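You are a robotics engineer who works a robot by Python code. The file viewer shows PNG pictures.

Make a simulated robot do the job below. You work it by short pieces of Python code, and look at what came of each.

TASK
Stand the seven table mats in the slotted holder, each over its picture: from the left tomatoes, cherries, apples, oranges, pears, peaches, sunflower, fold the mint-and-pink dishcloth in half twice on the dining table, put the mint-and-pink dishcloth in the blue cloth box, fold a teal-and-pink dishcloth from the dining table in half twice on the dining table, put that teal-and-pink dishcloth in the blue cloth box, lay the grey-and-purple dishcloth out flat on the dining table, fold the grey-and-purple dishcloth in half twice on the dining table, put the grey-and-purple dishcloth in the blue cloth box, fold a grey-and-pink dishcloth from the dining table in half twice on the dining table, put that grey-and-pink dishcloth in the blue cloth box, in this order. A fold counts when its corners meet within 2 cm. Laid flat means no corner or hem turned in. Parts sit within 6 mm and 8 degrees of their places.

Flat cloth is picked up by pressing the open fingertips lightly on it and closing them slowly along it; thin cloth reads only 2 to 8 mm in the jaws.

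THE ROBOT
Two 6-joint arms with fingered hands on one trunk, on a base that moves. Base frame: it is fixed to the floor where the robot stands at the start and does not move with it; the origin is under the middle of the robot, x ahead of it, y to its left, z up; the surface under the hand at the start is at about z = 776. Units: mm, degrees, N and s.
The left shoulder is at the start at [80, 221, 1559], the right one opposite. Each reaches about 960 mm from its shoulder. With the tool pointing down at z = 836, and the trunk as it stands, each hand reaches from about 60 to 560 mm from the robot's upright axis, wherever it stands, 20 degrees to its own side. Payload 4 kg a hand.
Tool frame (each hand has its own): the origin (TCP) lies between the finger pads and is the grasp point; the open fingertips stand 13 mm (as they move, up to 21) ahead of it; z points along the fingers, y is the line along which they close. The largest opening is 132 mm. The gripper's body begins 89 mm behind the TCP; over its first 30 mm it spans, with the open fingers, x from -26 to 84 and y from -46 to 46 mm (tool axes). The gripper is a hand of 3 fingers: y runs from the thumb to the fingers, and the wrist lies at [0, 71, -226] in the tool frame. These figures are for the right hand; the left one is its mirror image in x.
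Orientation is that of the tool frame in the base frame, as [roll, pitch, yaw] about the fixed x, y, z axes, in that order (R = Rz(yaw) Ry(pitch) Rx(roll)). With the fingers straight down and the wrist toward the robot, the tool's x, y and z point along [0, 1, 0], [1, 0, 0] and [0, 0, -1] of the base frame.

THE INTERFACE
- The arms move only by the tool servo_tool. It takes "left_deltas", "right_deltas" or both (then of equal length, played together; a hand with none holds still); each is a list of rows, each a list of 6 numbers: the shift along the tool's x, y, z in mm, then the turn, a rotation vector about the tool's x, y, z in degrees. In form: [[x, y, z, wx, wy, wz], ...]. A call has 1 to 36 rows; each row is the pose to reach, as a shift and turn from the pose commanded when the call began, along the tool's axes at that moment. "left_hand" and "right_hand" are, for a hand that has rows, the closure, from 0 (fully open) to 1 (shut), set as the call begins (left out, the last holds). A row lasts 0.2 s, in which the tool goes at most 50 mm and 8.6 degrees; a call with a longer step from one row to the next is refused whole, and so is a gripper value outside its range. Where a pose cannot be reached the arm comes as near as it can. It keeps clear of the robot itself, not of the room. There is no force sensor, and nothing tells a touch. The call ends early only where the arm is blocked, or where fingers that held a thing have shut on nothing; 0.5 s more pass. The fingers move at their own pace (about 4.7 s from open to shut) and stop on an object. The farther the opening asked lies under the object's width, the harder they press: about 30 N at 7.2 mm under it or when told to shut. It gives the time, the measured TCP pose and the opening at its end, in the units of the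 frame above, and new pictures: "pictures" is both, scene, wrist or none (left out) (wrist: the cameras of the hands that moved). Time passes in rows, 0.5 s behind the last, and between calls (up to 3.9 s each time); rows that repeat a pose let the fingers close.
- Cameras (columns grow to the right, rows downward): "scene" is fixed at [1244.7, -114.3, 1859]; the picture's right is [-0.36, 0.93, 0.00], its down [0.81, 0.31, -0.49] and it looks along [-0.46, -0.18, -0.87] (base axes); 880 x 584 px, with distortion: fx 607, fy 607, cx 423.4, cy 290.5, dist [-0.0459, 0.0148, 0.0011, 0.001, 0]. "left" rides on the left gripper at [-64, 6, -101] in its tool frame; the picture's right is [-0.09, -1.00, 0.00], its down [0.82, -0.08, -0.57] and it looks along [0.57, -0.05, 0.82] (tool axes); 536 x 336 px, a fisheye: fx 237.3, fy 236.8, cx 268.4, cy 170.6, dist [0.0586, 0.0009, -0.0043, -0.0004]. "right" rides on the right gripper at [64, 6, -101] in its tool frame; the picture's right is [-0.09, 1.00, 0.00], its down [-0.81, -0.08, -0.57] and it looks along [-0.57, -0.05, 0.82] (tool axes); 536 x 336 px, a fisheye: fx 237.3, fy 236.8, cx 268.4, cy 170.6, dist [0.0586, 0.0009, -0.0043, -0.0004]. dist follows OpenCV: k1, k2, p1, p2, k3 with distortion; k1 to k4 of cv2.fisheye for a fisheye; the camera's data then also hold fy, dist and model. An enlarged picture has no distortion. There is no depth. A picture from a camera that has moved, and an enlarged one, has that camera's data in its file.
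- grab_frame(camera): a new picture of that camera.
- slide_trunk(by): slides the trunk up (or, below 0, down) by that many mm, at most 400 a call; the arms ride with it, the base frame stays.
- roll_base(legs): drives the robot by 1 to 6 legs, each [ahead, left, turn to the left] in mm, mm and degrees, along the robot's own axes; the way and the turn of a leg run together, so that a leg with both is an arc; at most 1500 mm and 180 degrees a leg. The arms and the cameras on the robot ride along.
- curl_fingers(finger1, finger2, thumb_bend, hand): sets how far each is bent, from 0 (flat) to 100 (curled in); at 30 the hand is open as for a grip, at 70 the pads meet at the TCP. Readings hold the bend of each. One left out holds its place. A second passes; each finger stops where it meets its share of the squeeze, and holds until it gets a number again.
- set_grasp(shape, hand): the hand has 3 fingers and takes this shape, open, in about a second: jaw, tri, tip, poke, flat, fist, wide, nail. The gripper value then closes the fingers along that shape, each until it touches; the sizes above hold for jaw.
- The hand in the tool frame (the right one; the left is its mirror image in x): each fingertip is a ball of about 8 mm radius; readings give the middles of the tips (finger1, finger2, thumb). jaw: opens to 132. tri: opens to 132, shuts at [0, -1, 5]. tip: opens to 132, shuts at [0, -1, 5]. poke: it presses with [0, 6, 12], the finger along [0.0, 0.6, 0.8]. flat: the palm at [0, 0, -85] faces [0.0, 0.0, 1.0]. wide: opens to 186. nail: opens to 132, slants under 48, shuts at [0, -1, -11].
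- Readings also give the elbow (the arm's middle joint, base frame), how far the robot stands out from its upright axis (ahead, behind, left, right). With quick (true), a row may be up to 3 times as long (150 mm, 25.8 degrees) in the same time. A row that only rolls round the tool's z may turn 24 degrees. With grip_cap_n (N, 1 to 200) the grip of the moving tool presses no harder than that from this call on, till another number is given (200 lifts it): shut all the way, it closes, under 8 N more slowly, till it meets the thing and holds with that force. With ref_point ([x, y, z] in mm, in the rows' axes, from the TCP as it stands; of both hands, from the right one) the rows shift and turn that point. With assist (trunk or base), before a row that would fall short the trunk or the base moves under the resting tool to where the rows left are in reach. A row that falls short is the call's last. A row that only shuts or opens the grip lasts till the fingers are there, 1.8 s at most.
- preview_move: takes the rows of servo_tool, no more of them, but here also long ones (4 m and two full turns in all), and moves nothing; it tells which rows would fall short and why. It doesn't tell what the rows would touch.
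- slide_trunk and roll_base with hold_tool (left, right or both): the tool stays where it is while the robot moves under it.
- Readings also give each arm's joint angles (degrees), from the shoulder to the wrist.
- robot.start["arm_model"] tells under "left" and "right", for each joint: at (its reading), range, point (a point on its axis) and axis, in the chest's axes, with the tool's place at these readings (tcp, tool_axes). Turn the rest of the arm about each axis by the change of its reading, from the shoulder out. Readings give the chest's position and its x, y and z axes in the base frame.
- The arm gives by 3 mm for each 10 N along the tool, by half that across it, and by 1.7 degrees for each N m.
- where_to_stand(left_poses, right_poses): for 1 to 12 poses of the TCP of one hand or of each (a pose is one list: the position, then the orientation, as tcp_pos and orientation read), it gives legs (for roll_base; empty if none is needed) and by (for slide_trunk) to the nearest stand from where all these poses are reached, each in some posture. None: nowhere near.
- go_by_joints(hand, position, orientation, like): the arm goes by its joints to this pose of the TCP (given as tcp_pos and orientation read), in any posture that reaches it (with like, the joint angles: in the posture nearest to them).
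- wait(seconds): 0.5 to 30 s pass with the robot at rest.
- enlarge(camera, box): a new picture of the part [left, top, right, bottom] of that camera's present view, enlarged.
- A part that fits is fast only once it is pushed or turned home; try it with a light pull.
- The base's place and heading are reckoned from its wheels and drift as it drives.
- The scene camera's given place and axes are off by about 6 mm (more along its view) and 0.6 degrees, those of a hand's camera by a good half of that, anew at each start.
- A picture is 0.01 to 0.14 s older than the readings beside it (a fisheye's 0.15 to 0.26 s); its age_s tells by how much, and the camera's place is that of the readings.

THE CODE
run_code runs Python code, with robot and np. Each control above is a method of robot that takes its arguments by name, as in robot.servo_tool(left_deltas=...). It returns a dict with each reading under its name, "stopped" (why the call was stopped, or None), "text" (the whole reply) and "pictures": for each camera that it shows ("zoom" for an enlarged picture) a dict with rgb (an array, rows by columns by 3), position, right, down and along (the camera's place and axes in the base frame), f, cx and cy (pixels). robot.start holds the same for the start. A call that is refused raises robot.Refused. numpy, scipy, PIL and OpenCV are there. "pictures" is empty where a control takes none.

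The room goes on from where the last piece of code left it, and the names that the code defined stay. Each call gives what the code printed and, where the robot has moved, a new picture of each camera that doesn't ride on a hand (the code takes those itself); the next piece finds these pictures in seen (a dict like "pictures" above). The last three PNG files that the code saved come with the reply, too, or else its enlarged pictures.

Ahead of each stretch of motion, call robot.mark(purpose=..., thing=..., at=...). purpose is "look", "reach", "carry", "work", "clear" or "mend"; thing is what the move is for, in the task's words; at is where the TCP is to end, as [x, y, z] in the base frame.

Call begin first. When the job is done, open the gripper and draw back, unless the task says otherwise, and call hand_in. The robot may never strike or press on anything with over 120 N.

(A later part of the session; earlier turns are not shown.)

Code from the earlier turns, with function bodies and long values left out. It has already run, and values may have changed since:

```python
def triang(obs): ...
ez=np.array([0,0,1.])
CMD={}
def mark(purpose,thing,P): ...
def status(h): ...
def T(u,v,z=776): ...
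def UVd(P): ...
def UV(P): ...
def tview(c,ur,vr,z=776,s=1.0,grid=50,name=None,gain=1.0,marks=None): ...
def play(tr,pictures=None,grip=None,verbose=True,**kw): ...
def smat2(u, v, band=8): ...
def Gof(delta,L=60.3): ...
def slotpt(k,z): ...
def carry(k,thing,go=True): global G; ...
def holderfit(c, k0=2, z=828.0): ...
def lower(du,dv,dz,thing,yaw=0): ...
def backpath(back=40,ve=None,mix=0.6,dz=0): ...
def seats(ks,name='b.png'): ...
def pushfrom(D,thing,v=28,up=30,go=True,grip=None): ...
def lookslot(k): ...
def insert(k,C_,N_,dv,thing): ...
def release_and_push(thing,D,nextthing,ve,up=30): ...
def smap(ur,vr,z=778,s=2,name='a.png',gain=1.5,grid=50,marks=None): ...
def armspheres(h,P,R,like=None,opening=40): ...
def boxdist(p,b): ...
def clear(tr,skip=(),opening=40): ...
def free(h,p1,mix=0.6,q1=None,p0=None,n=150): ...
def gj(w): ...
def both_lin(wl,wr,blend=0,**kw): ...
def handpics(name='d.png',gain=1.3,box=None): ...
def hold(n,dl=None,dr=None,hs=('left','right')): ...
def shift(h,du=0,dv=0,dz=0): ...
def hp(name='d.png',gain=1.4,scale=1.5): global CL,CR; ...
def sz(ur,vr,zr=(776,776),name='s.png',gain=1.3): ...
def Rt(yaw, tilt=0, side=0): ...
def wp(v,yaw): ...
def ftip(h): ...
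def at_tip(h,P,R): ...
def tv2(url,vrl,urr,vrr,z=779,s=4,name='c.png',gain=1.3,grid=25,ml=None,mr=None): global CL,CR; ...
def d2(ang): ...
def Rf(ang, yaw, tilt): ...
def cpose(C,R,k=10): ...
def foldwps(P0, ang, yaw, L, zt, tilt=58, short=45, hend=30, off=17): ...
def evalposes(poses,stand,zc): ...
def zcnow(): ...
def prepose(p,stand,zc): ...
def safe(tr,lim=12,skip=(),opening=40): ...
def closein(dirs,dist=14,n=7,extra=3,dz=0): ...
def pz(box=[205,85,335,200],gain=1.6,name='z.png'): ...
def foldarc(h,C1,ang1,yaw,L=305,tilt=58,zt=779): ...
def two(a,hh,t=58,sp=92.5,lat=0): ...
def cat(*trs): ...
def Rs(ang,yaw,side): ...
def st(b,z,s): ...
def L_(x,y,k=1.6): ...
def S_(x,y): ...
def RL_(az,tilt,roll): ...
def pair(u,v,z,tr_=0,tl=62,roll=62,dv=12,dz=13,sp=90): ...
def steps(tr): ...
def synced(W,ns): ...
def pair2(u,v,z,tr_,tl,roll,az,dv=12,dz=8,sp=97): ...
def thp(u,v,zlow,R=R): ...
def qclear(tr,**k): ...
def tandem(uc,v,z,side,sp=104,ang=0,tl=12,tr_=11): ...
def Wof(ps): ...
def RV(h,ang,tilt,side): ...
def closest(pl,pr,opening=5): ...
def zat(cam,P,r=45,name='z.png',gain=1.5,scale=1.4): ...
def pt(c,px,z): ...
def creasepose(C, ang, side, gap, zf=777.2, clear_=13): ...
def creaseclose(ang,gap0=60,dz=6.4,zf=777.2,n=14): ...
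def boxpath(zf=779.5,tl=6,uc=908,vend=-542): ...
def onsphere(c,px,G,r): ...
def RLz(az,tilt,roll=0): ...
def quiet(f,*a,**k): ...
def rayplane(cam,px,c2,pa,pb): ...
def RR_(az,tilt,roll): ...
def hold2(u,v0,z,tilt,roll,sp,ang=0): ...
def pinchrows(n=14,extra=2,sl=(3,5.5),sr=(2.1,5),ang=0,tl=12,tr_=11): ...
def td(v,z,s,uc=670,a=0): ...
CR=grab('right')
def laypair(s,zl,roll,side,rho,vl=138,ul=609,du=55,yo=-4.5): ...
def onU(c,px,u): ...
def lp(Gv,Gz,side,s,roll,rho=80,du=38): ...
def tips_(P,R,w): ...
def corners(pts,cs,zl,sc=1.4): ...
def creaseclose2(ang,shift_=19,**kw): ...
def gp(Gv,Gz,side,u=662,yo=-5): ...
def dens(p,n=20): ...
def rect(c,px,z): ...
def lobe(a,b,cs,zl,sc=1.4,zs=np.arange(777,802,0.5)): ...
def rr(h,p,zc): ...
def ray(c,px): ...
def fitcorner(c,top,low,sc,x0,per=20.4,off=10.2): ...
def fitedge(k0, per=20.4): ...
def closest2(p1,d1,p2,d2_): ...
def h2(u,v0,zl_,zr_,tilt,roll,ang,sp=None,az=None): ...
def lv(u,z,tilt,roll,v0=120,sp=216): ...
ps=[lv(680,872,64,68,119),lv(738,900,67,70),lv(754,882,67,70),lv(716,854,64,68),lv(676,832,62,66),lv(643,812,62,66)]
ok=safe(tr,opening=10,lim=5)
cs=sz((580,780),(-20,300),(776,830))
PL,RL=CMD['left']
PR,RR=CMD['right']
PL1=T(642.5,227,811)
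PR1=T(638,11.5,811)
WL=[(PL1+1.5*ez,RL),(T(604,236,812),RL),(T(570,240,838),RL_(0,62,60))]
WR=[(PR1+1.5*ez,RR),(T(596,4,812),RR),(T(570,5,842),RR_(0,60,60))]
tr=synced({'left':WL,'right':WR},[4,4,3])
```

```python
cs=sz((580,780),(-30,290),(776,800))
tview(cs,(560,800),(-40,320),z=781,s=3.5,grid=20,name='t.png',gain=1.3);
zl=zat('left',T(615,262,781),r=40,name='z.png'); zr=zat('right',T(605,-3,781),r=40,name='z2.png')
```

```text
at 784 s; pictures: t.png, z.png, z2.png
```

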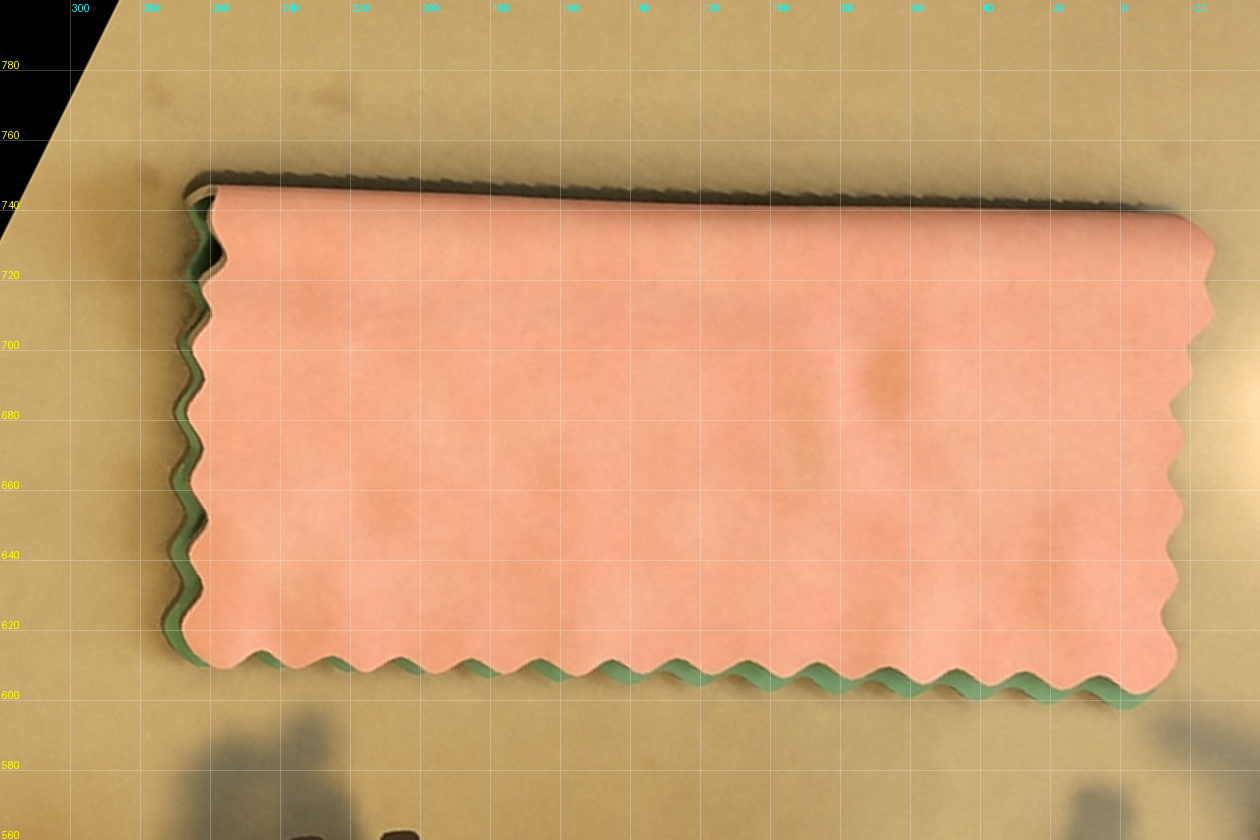

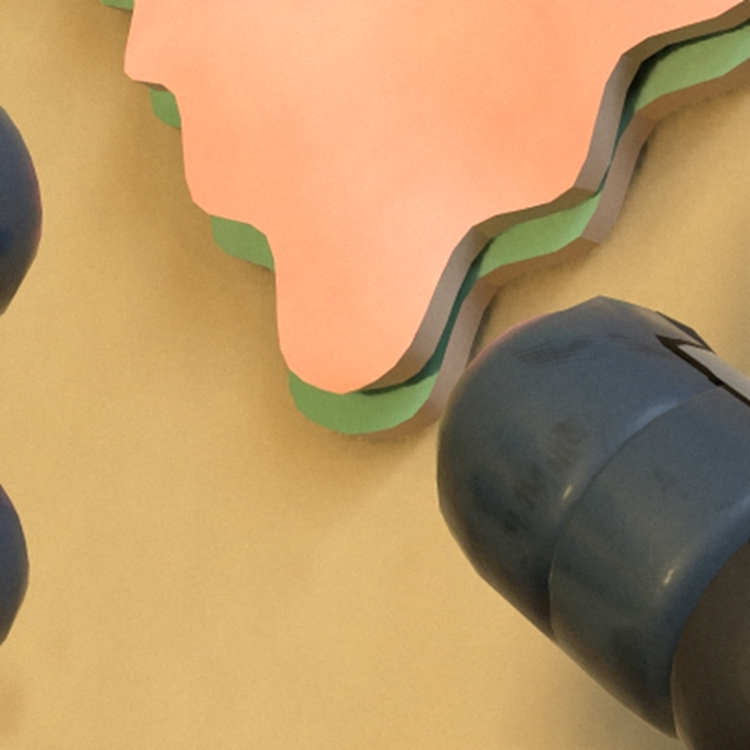

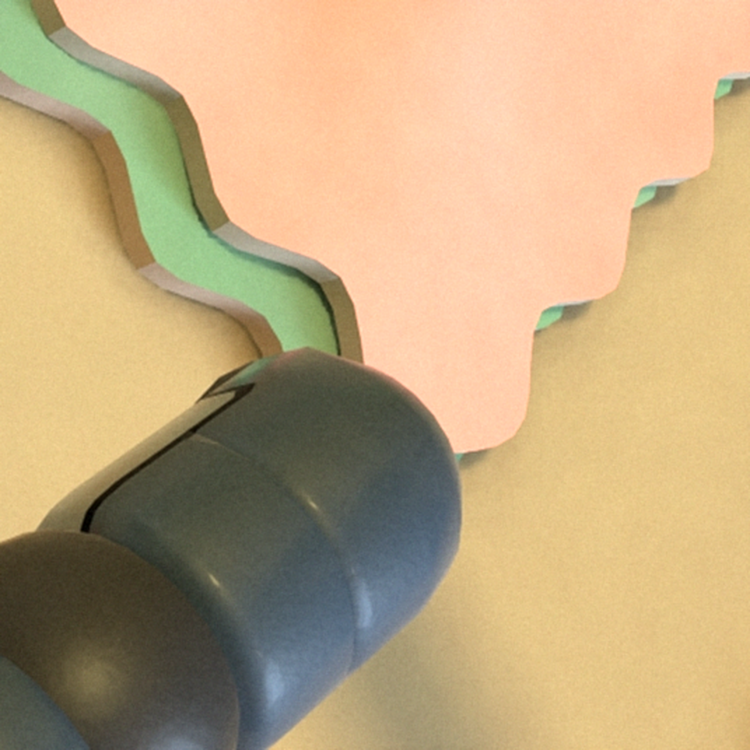

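```python
A=-2.5; Rm_=Rs(A,-90,-0.8); Pm=T(673,124.5,792.9)
print(tips_(Pm,Rm_,56))
WR=[(T(610,50,865),Rt(-70,32,8)),(Pm+32*ez,Rm_),(Pm,Rm_),(Pm,Rm_)]
WL=[(T(556,215,850),RL_(0,62,40)),(T(546,165,860),RL_(0,62,10)),(T(546,146,862),RL_(0,62,0)),(T(546,146,862),RL_(0,62,0))]
tr=synced({'left':WL,'right':WR},[6,6,4,1]); ok=safe(tr,opening=56); print(ok)
mark('reach','teal-and-pink dishcloth',Pm)
if ok: play(tr,grip={'right':gj(56),'left':gj(60)}); status('right')
```

```text
[array([683.4,  87.9, 788.4]), array([659.4,  89. , 788.4]), array([674.6, 161.4, 788.4])]
clear: {'col left': 37, 'mats left': 48, 'table left': 30, 'col right': 51, 'table right': 38}
True
left at [545.8 146.7 862.3] err [-0.2  0.7  0.3] ang [-0.1 -0.1  0.3] w 59.8 t 788.3
right at [672.6 124.7 794.3] err [-0.4  0.2  1.4] ang [0.1 0.  0. ] w 55.7 t 788.3
right tips [[12.4, 35.6, 5.1], [-11.8, 35.3, 4.9], [0.7, -37.1, 4.2]] low z [781.6 781.8 780.6] bend [53.0, 53.0, 53.0]
at 788 s; pictures: scene
```

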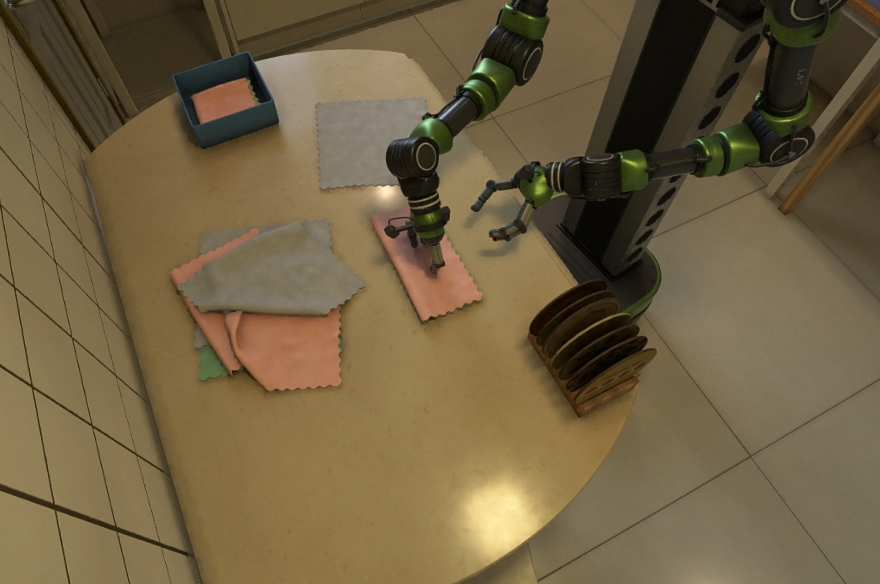

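```python
hp()
tview(CR,(590,770),(-40,290),z=781,s=3.5,grid=20,name='t.png',gain=1.3,marks=[UV(CMD['right'][0])[:2]]);
```

```text
at 788 s; pictures: d.png, t.png
```

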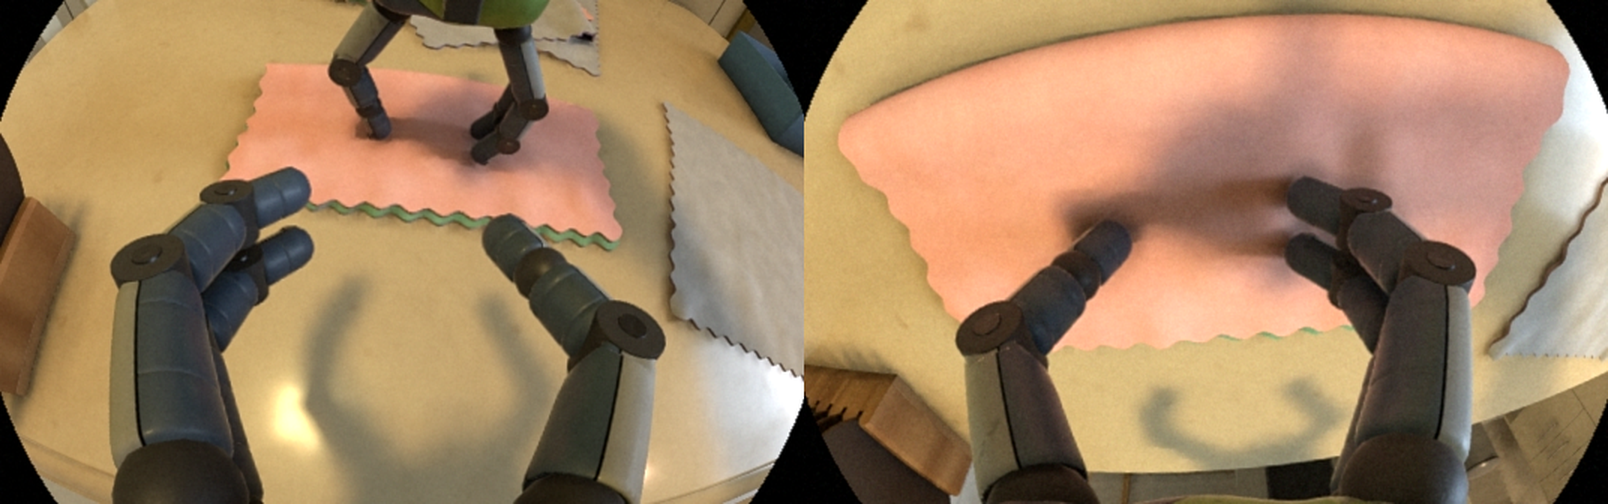

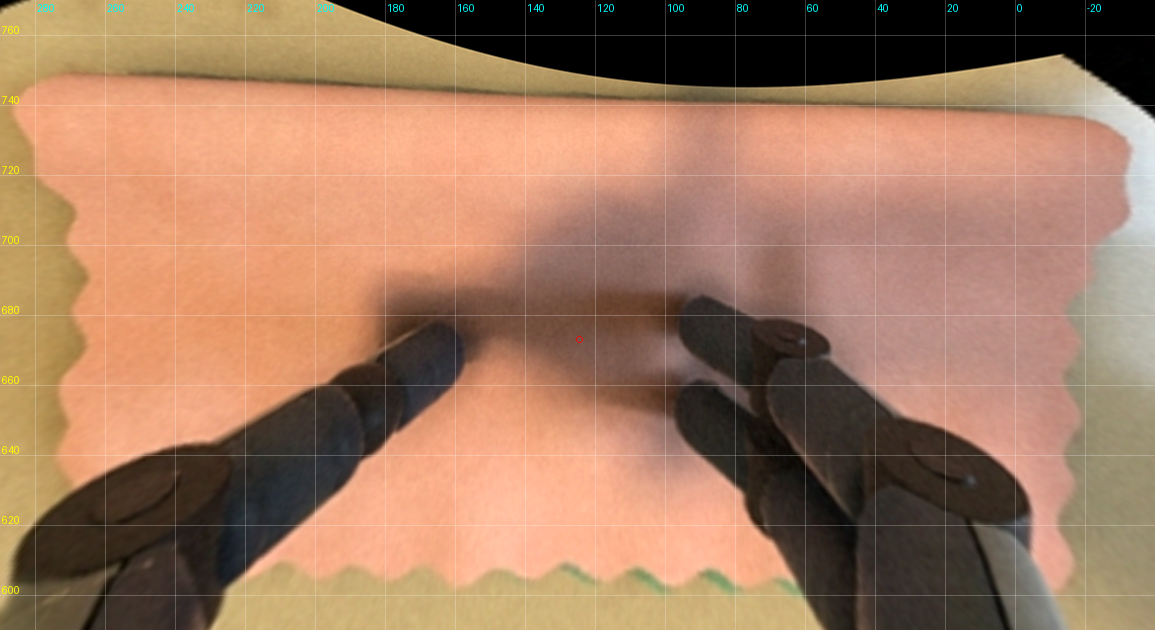

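```python
def midpinch(A,n=13,extra=2,s0=-0.4,s1=-3.3,dz=-0.2):
    P=CMD['right'][0]+dz*ez
    return {'right':[(P,Rs(A,-90,s0+(s1-s0)*min(1,(i+1)/n)**1.5)) for i in range(n+extra)]}
mark('work','teal-and-pink dishcloth',CMD['right'][0])
play(midpinch(A),grip={'right':1},grip_cap_n=7); status('right')
```

```text
right at [672.7 125.5 794.7] err [-0.3  1.   2. ] ang [0.1 0.1 0. ] w 0.0 t 791.6
right tips [[11.7, 7.9, 5.8], [-11.7, 8.1, 5.6], [-0.6, -11.3, 4.5]] low z [781.4 781.5 780.6] bend [70.0, 70.0, 69.0]
at 792 s; pictures: scene
```

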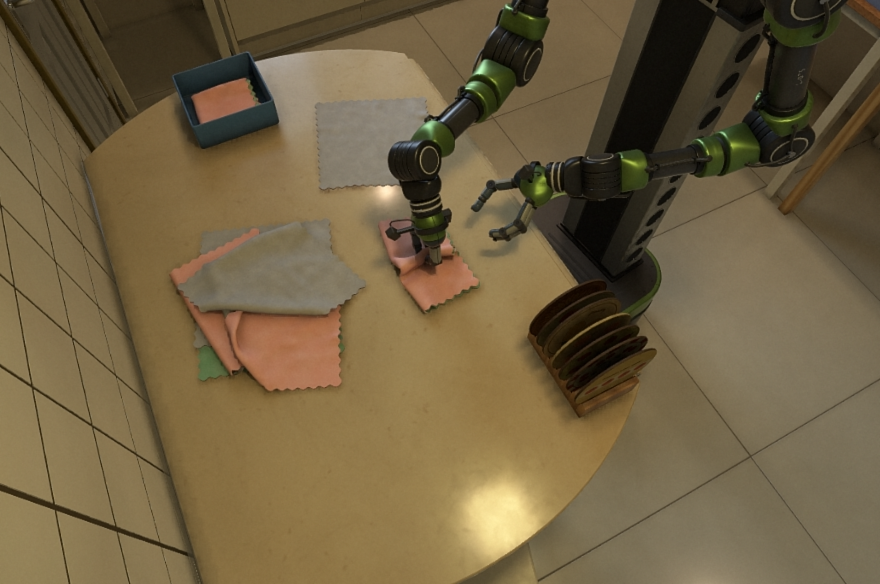

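```python
hp()
cs=sz((580,780),(-30,290),(776,800))
tview(cs,(560,800),(-40,320),z=781,s=3.5,grid=20,name='t.png',gain=1.3);
zl=zat('left',T(610,125,790),r=50,name='z.png')
```

```text
at 792 s; pictures: s.png, t.png, z.png
```

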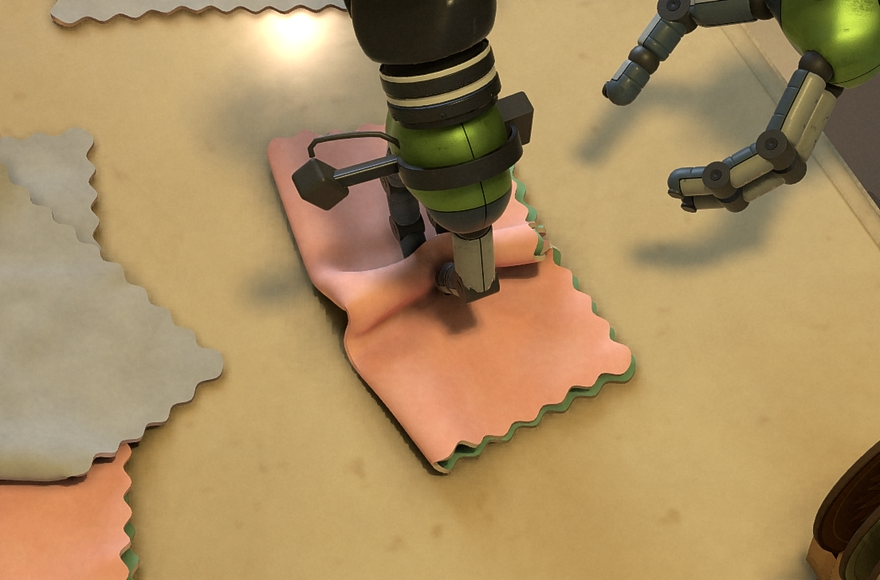

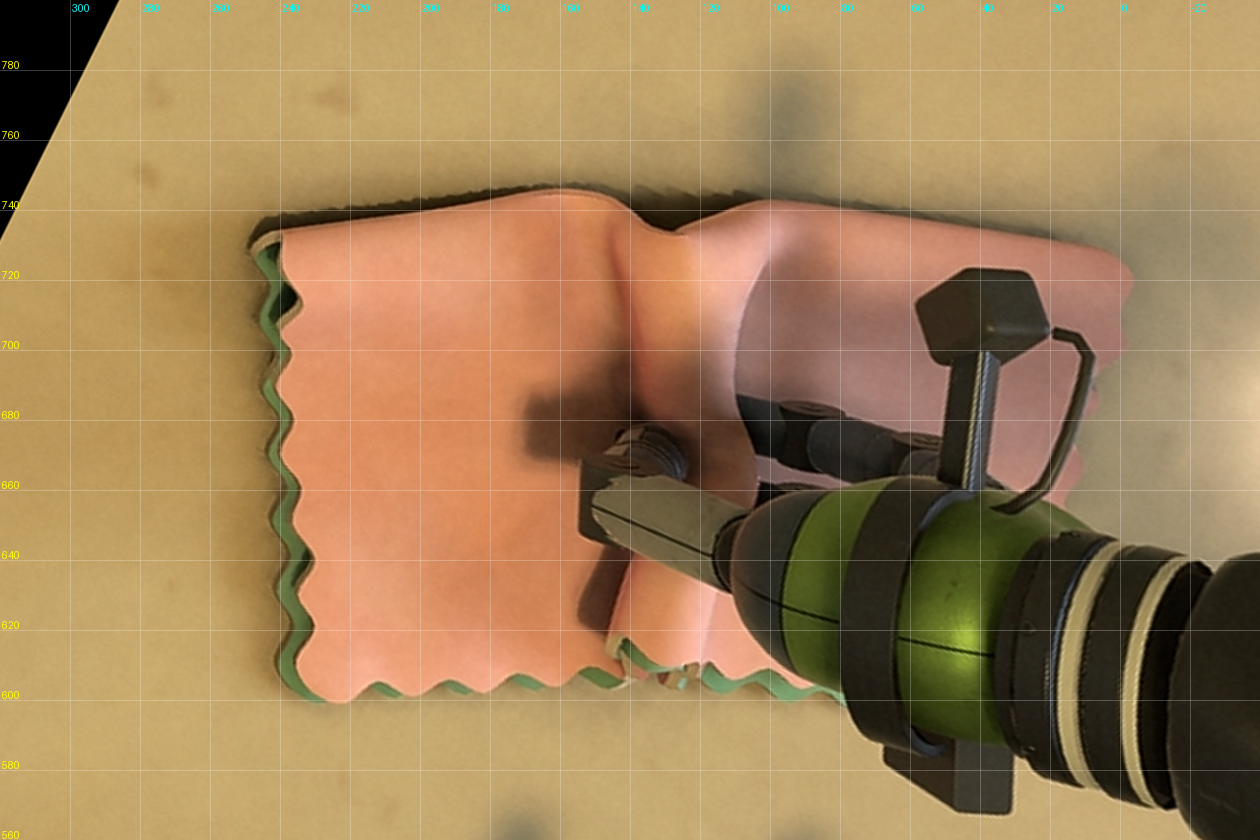

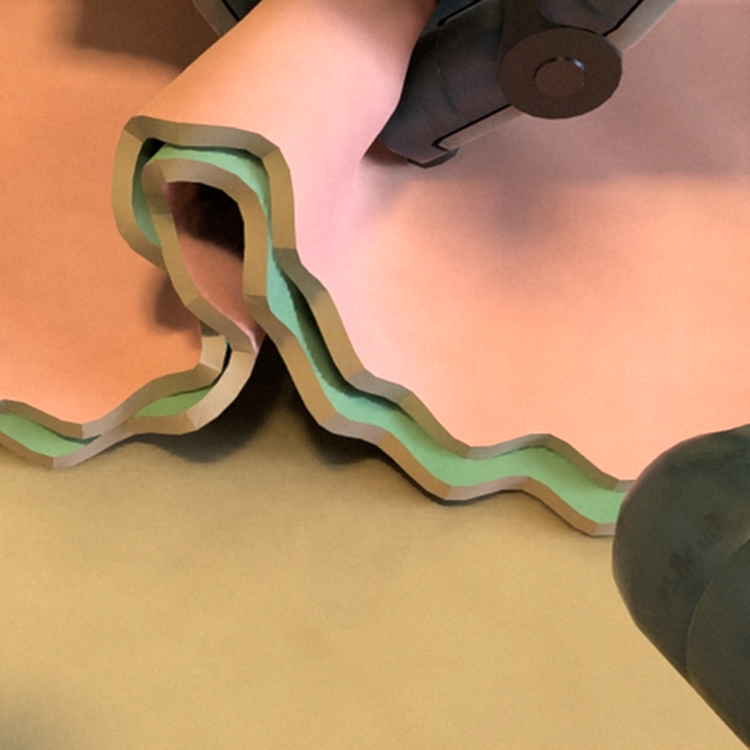

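```python
WR=[(T(673,125,850),Rs(A,-90,-1.5)),(T(670,126,944),Rs(0,-90,0))]
tr=synced({'right':WR},[4,6]); print(safe(tr,opening=10))
mark('work','teal-and-pink dishcloth',WR[-1][0])
play(tr,grip={'right':1},grip_cap_n=12); status('right')
```

```text
clear: {'table right': 45}
True
right at [669.6 126.3 944.3] err [-0.4  0.3  0.3] ang [0.1 0.1 0.1] w 0.5 t 794.2
right tips [[12.0, 8.3, 4.4], [-11.4, 7.7, 4.6], [0.6, -10.9, 4.5]] low z [931.9 931.7 930.8] bend [70.0, 70.0, 69.0]
at 794 s; pictures: scene
```

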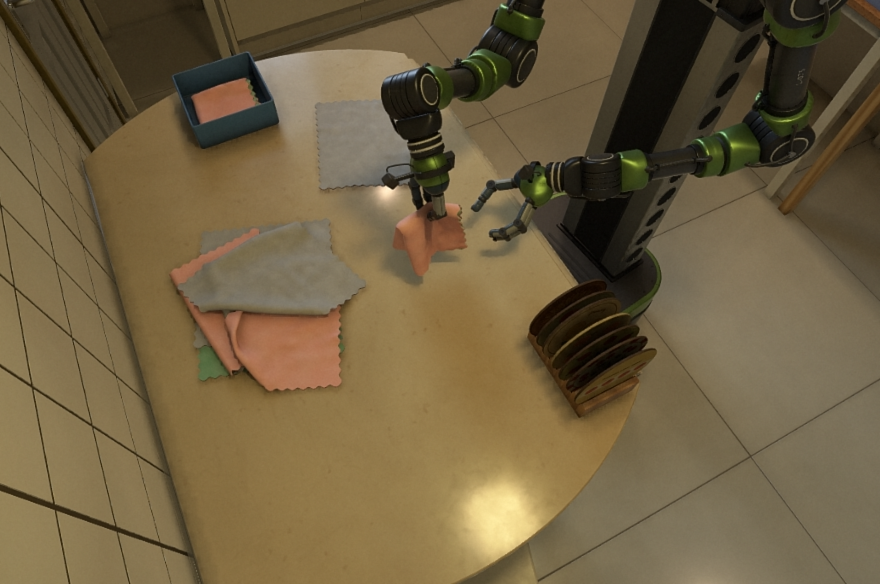

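```python
hp()
cs=sz((560,760),(40,220),(800,950))
zl=zat('left',T(605,128,840),r=70,name='z.png',gain=1.7,scale=1.8)
```

```text
at 795 s; pictures: d.png, s.png, z.png
```

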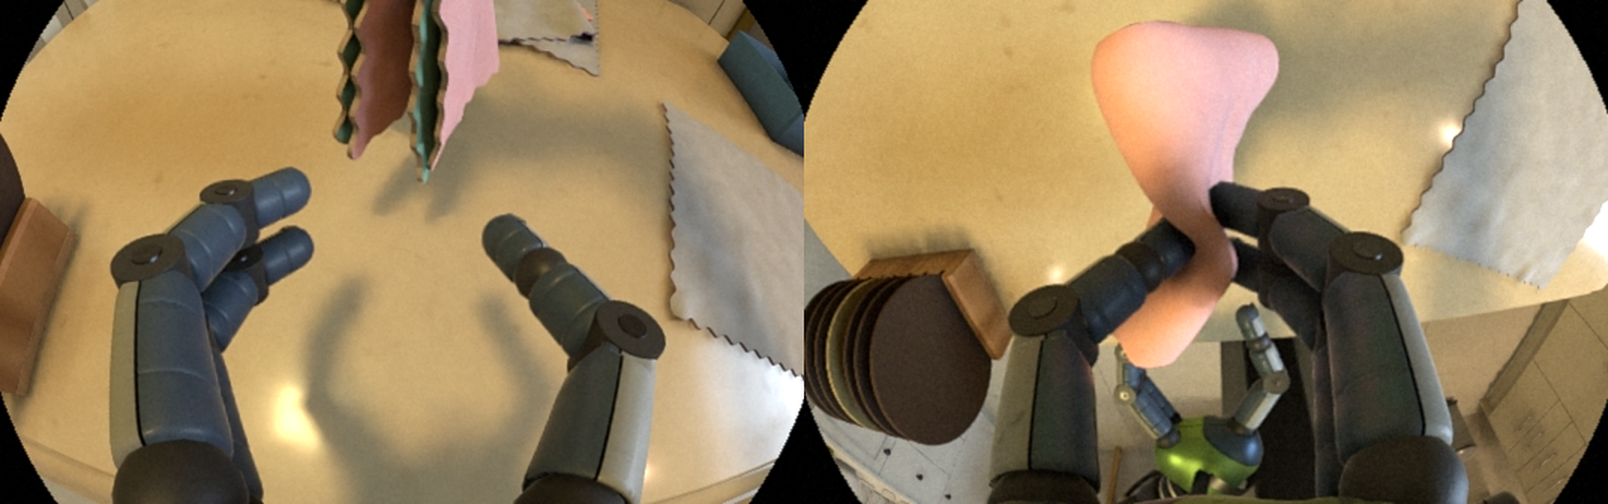

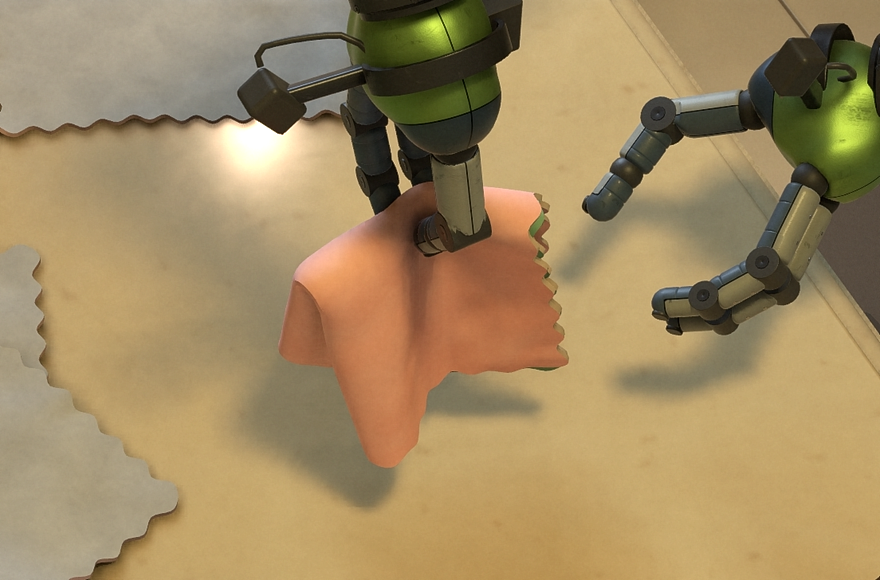

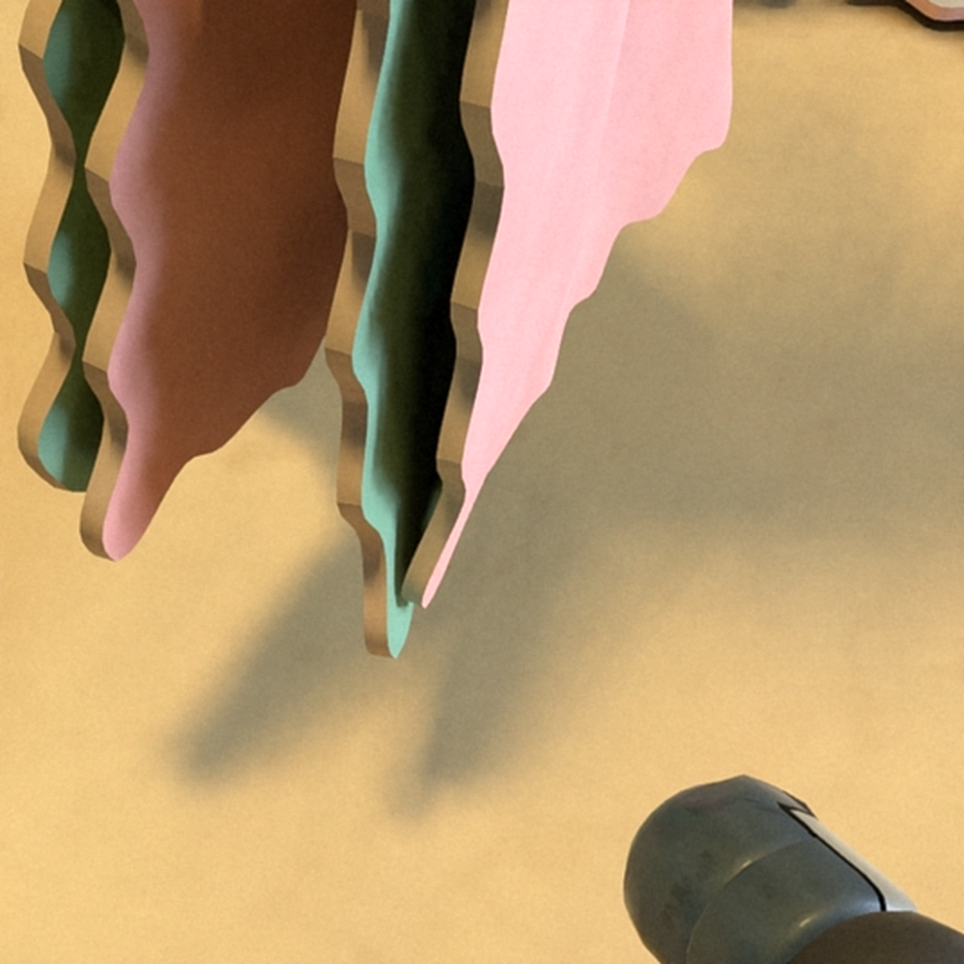

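```python
G=CMD['right'][0]+CMD['right'][1]@np.array([0,-1.5,5]); print(UV(G))
cs2=sz((590,630),(150,190),(815,850),name='s2.png',gain=1.5)
for k,(a,b) in {'L1':((566,363),(58,484)),'L2':((552,369),(105,557))}.items():
    r=triang([(cs,np.array(a,float)),(zl,np.array(b,float)/1.8)]); d=UVd(r[0]-G)
    print(k,UV(r[0]),r[1][0],'du',d[0],'len',np.hypot(d[1],d[2]),np.linalg.norm(d))
for k,b in {'L3':(383,655),'L4':(415,603)}.items():
    for u in [595,600,605,610,615]:
        p=onU(zl,np.array(b,float)/1.8,u); d=p-UV(G); print(k,p.round(0),'du',d[0].round(0),'len',np.hypot(d[1],d[2]).round(0),np.linalg.norm(d).round(0))
```

```text
[670.  127.5 939. ]
L1 [607.2 176.7 839.9] 1.8839246022396432 du -62.794737649141005 len 110.64474541608308 127.22200581901814
L2 [610.  170.8 826.4] 0.2701156626637691 du -59.9973335532366 len 120.61255451467308 134.71105500311887
L3 [595. 135. 831.] du -75.0 len 109.0 132.0
L3 [600. 135. 824.] du -70.0 len 115.0 134.0
L3 [605. 134. 818.] du -65.0 len 121.0 137.0
L3 [610. 133. 812.] du -60.0 len 127.0 141.0
L3 [615. 133. 806.] du -55.0 len 133.0 144.0
L4 [595. 133. 840.] du -75.0 len 99.0 124.0
L4 [600. 132. 835.] du -70.0 len 104.0 126.0
L4 [605. 131. 829.] du -65.0 len 110.0 128.0
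L4 [610. 130. 823.] du -60.0 len 116.0 131.0
L4 [615. 130. 817.] du -55.0 len 122.0 133.0
at 795 s; pictures: s2.png
```

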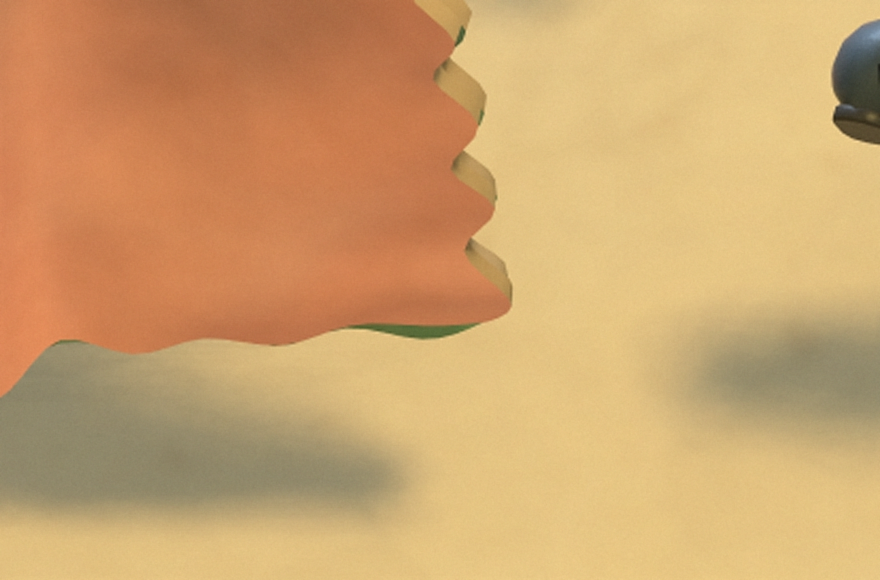

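```python
def gq_(Gv,Gz,side,u=668): return gp(Gv,Gz,side,u=u,yo=-1.5)
WR=[gq_(172,925,16),gq_(178,902,28),gq_(140,884,32),gq_(100,862,32),gq_(62,834,32),gq_(34,810,30),gq_(14,795,28)]
tr=synced({'right':WR},[3,2,3,2,2,2,3]); ok=safe(tr,opening=10); print(ok)
mark('work','teal-and-pink dishcloth',WR[-1][0])
if ok: play(tr)
```

```text
clear: {'table right': 20}
True
right at [667.4  10.  799.1] err [-0.6 -0.3  0.4] ang [-0.1  0.   0.1] w 0.7 t 799.2
at 799 s; pictures: scene
```

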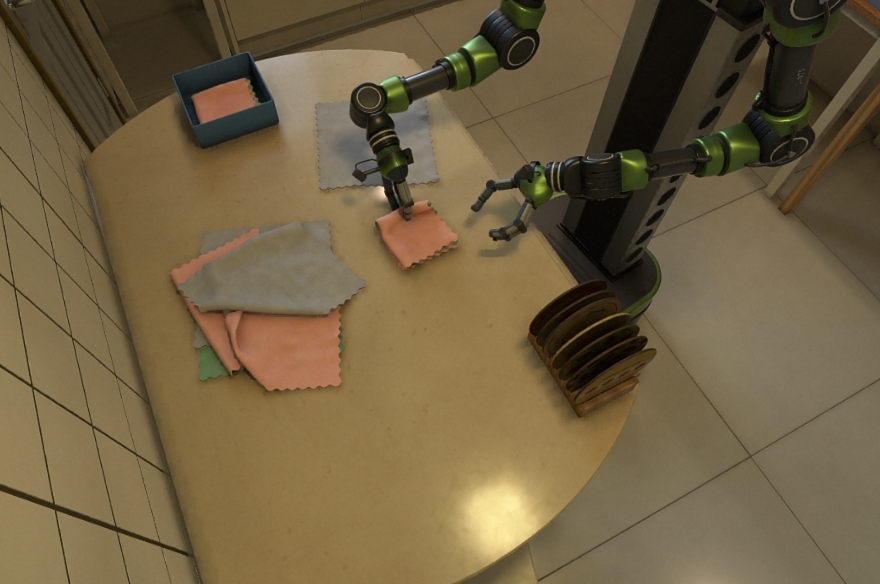

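```python
c=sz((560,760),(-30,180),(776,830))
tview(c,(560,770),(-30,170),z=786,s=4,grid=20,name='t.png',gain=1.3);
hp()
```

```text
at 799 s; pictures: s.png, t.png, d.png
```

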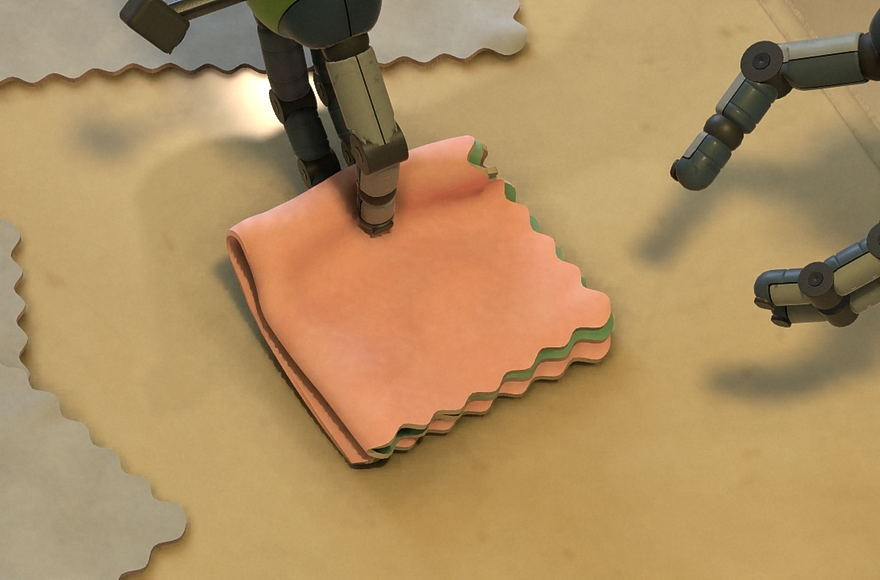

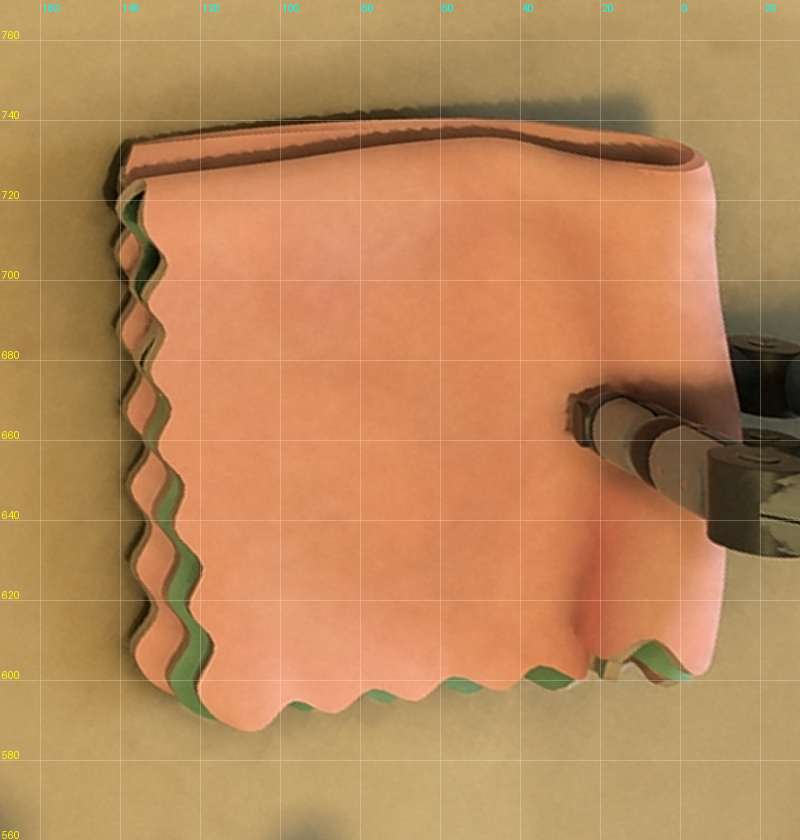

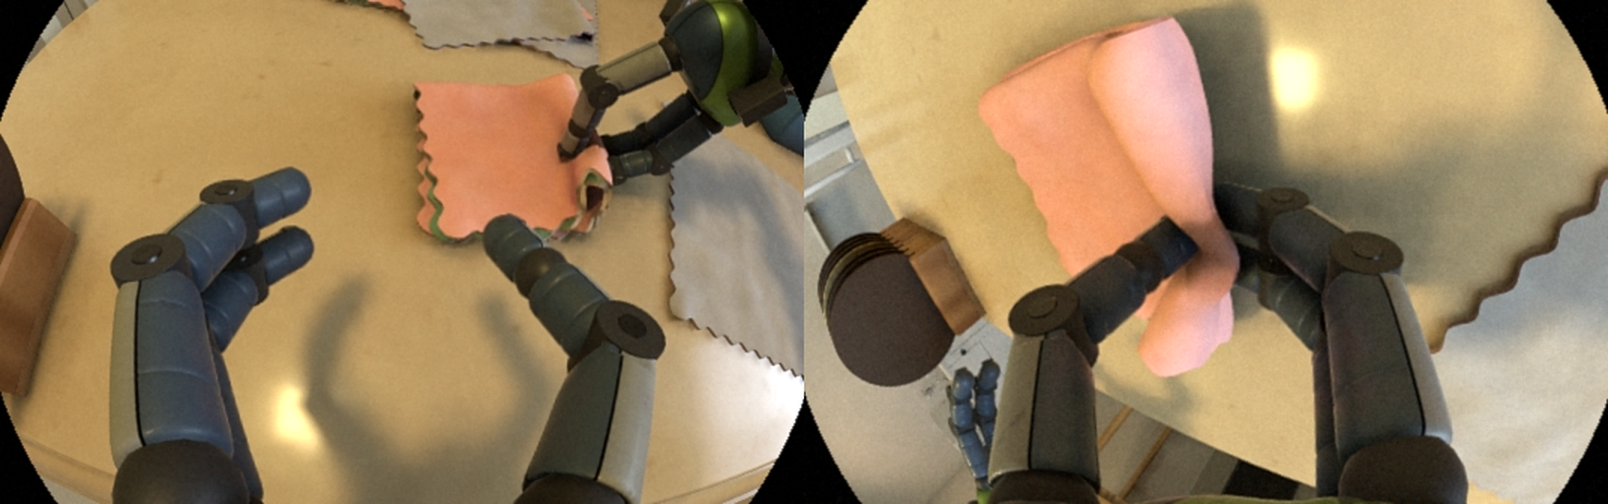

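```python
P0,R0=CMD['right']
W=[(P0+4*ez,R0),(P0+8*ez-14*R0[:,2],R0),(T(668,-2,850),Rs(0,-90,14))]
WL=[(T(547,150,860),RL_(0,62,14)),(T(549,160,850),RL_(0,64,40)),(T(552,172,836),RL_(0,66,66))]
tr=synced({'right':W,'left':WL},[3,3,4]); print(safe(tr,opening=30))
mark('clear','teal-and-pink dishcloth',W[-1][0])
play(tr,grip={'right':gj(44),'left':gj(24)})
```

```text
clear: {'table left': 28, 'table right': 19}
True
right at [667.2  -1.8 850.5] err [-0.8  0.2  0.5] ang [-0.   0.1  0.1] w 44.9 t 802.1
left at [552.1 172.4 836.4] err [0.1 0.4 0.4] ang [ 0.  0. -0.] w 24.7 t 802.1
at 802 s; pictures: scene
```

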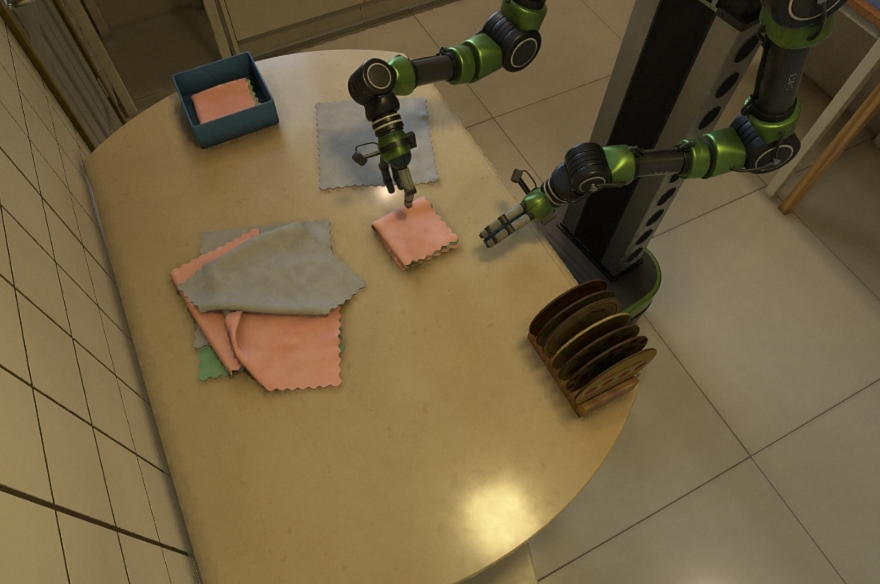

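```python
c=sz((560,760),(-30,180),(776,830))
tview(c,(560,770),(-30,170),z=786,s=4,grid=20,name='t.png',gain=1.3);
cs=sz((575,635),(105,160),(780,800),name='s.png',gain=1.5)
zl=zat('left',T(598,128,784),r=35,name='z.png')
```

```text
at 802 s; pictures: t.png, s.png, z.png
```

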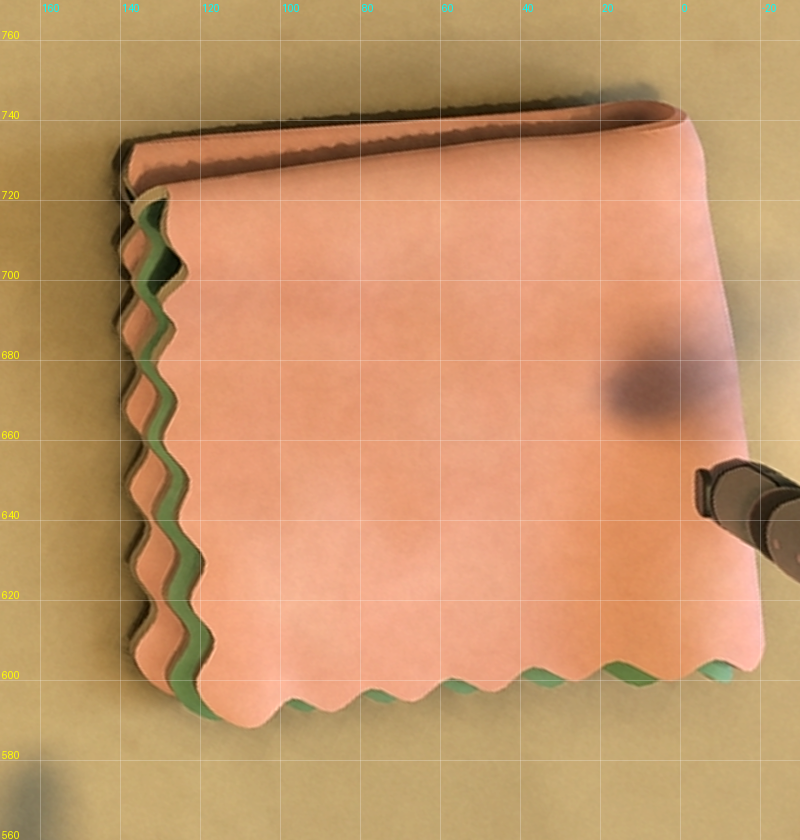

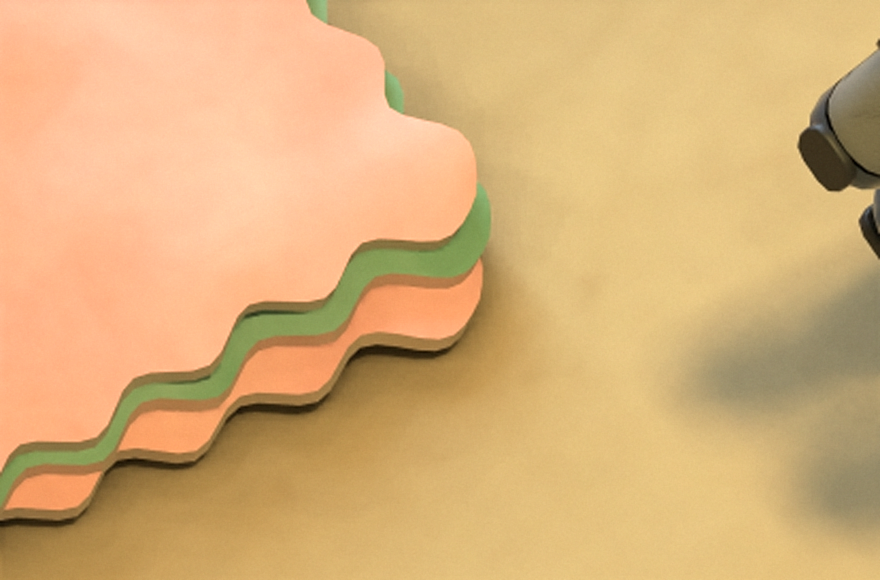

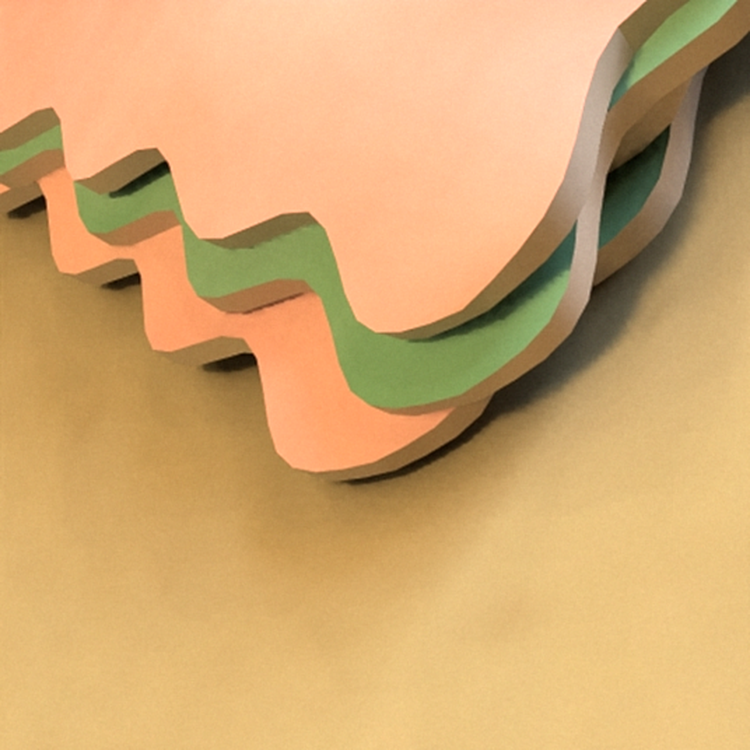

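```python
def ext(c,px,z,sc=1.0):
    r=rect(c,dens(px,6)/sc,z); i=r[:,0].argmin(); return 'umin %.1f (at v %.1f) vmax %.1f'%(r[i,0],r[i,1],r[:,1].max())
print('L1',lobe([(392,110),(440,120),(470,140),(477,180),(468,215),(445,238),(400,241),(365,241)],[(322,222),(340,285),(360,327),(395,333),(450,315),(505,260),(550,200),(575,120)],cs,zl))
print('L2',lobe([(481,184),(491,215),(487,250),(468,272),(440,277),(380,273)],[(320,290),(338,355),(360,402),(400,410),(470,390),(540,335),(570,270)],cs,zl))
print('L3',lobe([(481,260),(482,290),(468,322),(445,338),(400,336),(365,334)],[(255,342),(265,410),(280,460),(320,473),(380,455),(440,420)],cs,zl))
print('L4',ext(zl,[(600,245),(630,222),(660,185),(670,130)],779.3,1.4))
print('L1 near crests',ext(zl,[(450,315),(505,260),(550,200),(575,120)],790,1.4),'L2',ext(zl,[(470,390),(540,335),(570,270)],786.5,1.4),'L3',ext(zl,[(320,473),(380,455),(440,420)],782,1.4))
z2=zat('left',T(600,100,784),r=50,name='z2.png')
```

```text
L1 (array([588.6, 122.6, 788.5]), array([589.6, 122.7, 788.5]), np.float64(0.7483598175767543))
L2 (array([588.5, 125.8, 782.5]), array([588.5, 127. , 782.5]), np.float64(0.7865989075825546))
L3 (array([594.4, 133.9, 781.5]), array([592.6, 134. , 781.5]), np.float64(0.3043046367772311))
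L4 umin 590.8 (at v 104.9) vmax 109.8
L1 near crests umin 588.1 (at v 109.8) vmax 118.7 L2 umin 584.7 (at v 116.6) vmax 121.8 L3 umin 592.1 (at v 124.7) vmax 132.8
at 802 s; pictures: z2.png
```

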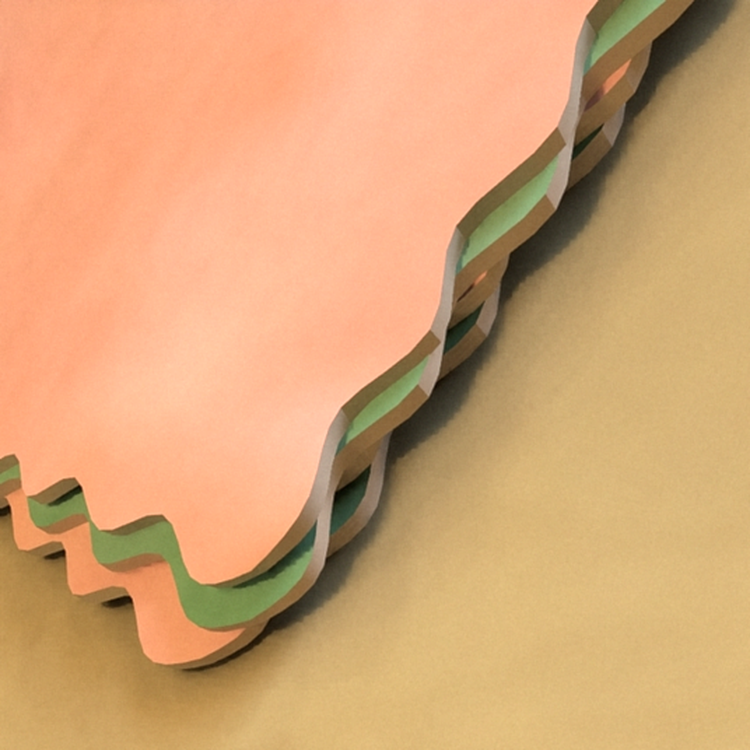

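```python
A=5
pc=creasepose((668,-12),A,6.5,60); print(UV(pc[0]),tips_(pc[0],pc[1],44))
tr=synced({'right':[(pc[0]+22*ez,pc[1]),pc]},[3,3]); print(safe(tr,opening=44))
mark('mend','teal-and-pink dishcloth',pc[0])
play(tr,verbose=False)
play(creaseclose2(A,n=12),grip={'right':1},grip_cap_n=7); status('right')
WR=[(T(668,44,835),Rs(4,-90,12)),(T(668,96,895),Rs(2,-90,6)),(T(668,132,926),Rs(0,-90,2))]
tr=synced({'right':WR},[3,4,3]); print(safe(tr,opening=10))
mark('mend','teal-and-pink dishcloth',WR[-1][0])
play(tr,grip={'right':1},grip_cap_n=12); status('right')
```

```text
[666.6   3.7 793.5] [array([681.1, -24.4, 785.1]), array([657.2, -26.5, 785.1]), array([663.9,  34.8, 793. ])]
clear: {'table left': 24, 'table right': 33}
True
right at [664.8  22.  794.8] err [-0.2 -0.6  1.8] ang [ 0.1 -0.1  0.2] w 3.8 t 806.5
right tips [[12.0, 6.2, 5.1], [-11.8, 6.2, 5.1], [0.1, -17.2, 4.6]] low z [780.4 780.4 785.3] bend [71.0, 71.0, 66.0]
clear: {'table left': 29, 'table right': 33}
True
right at [667.8 132.1 926.5] err [-0.2  0.1  0.5] ang [-0.1 -0.  -0.2] w 3.8 t 809.1
right tips [[12.0, 6.2, 5.1], [-11.8, 6.2, 5.1], [0.1, -16.0, 4.0]] low z [913.2 913.2 914. ] bend [71.0, 71.0, 66.0]
at 809 s; pictures: scene
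```

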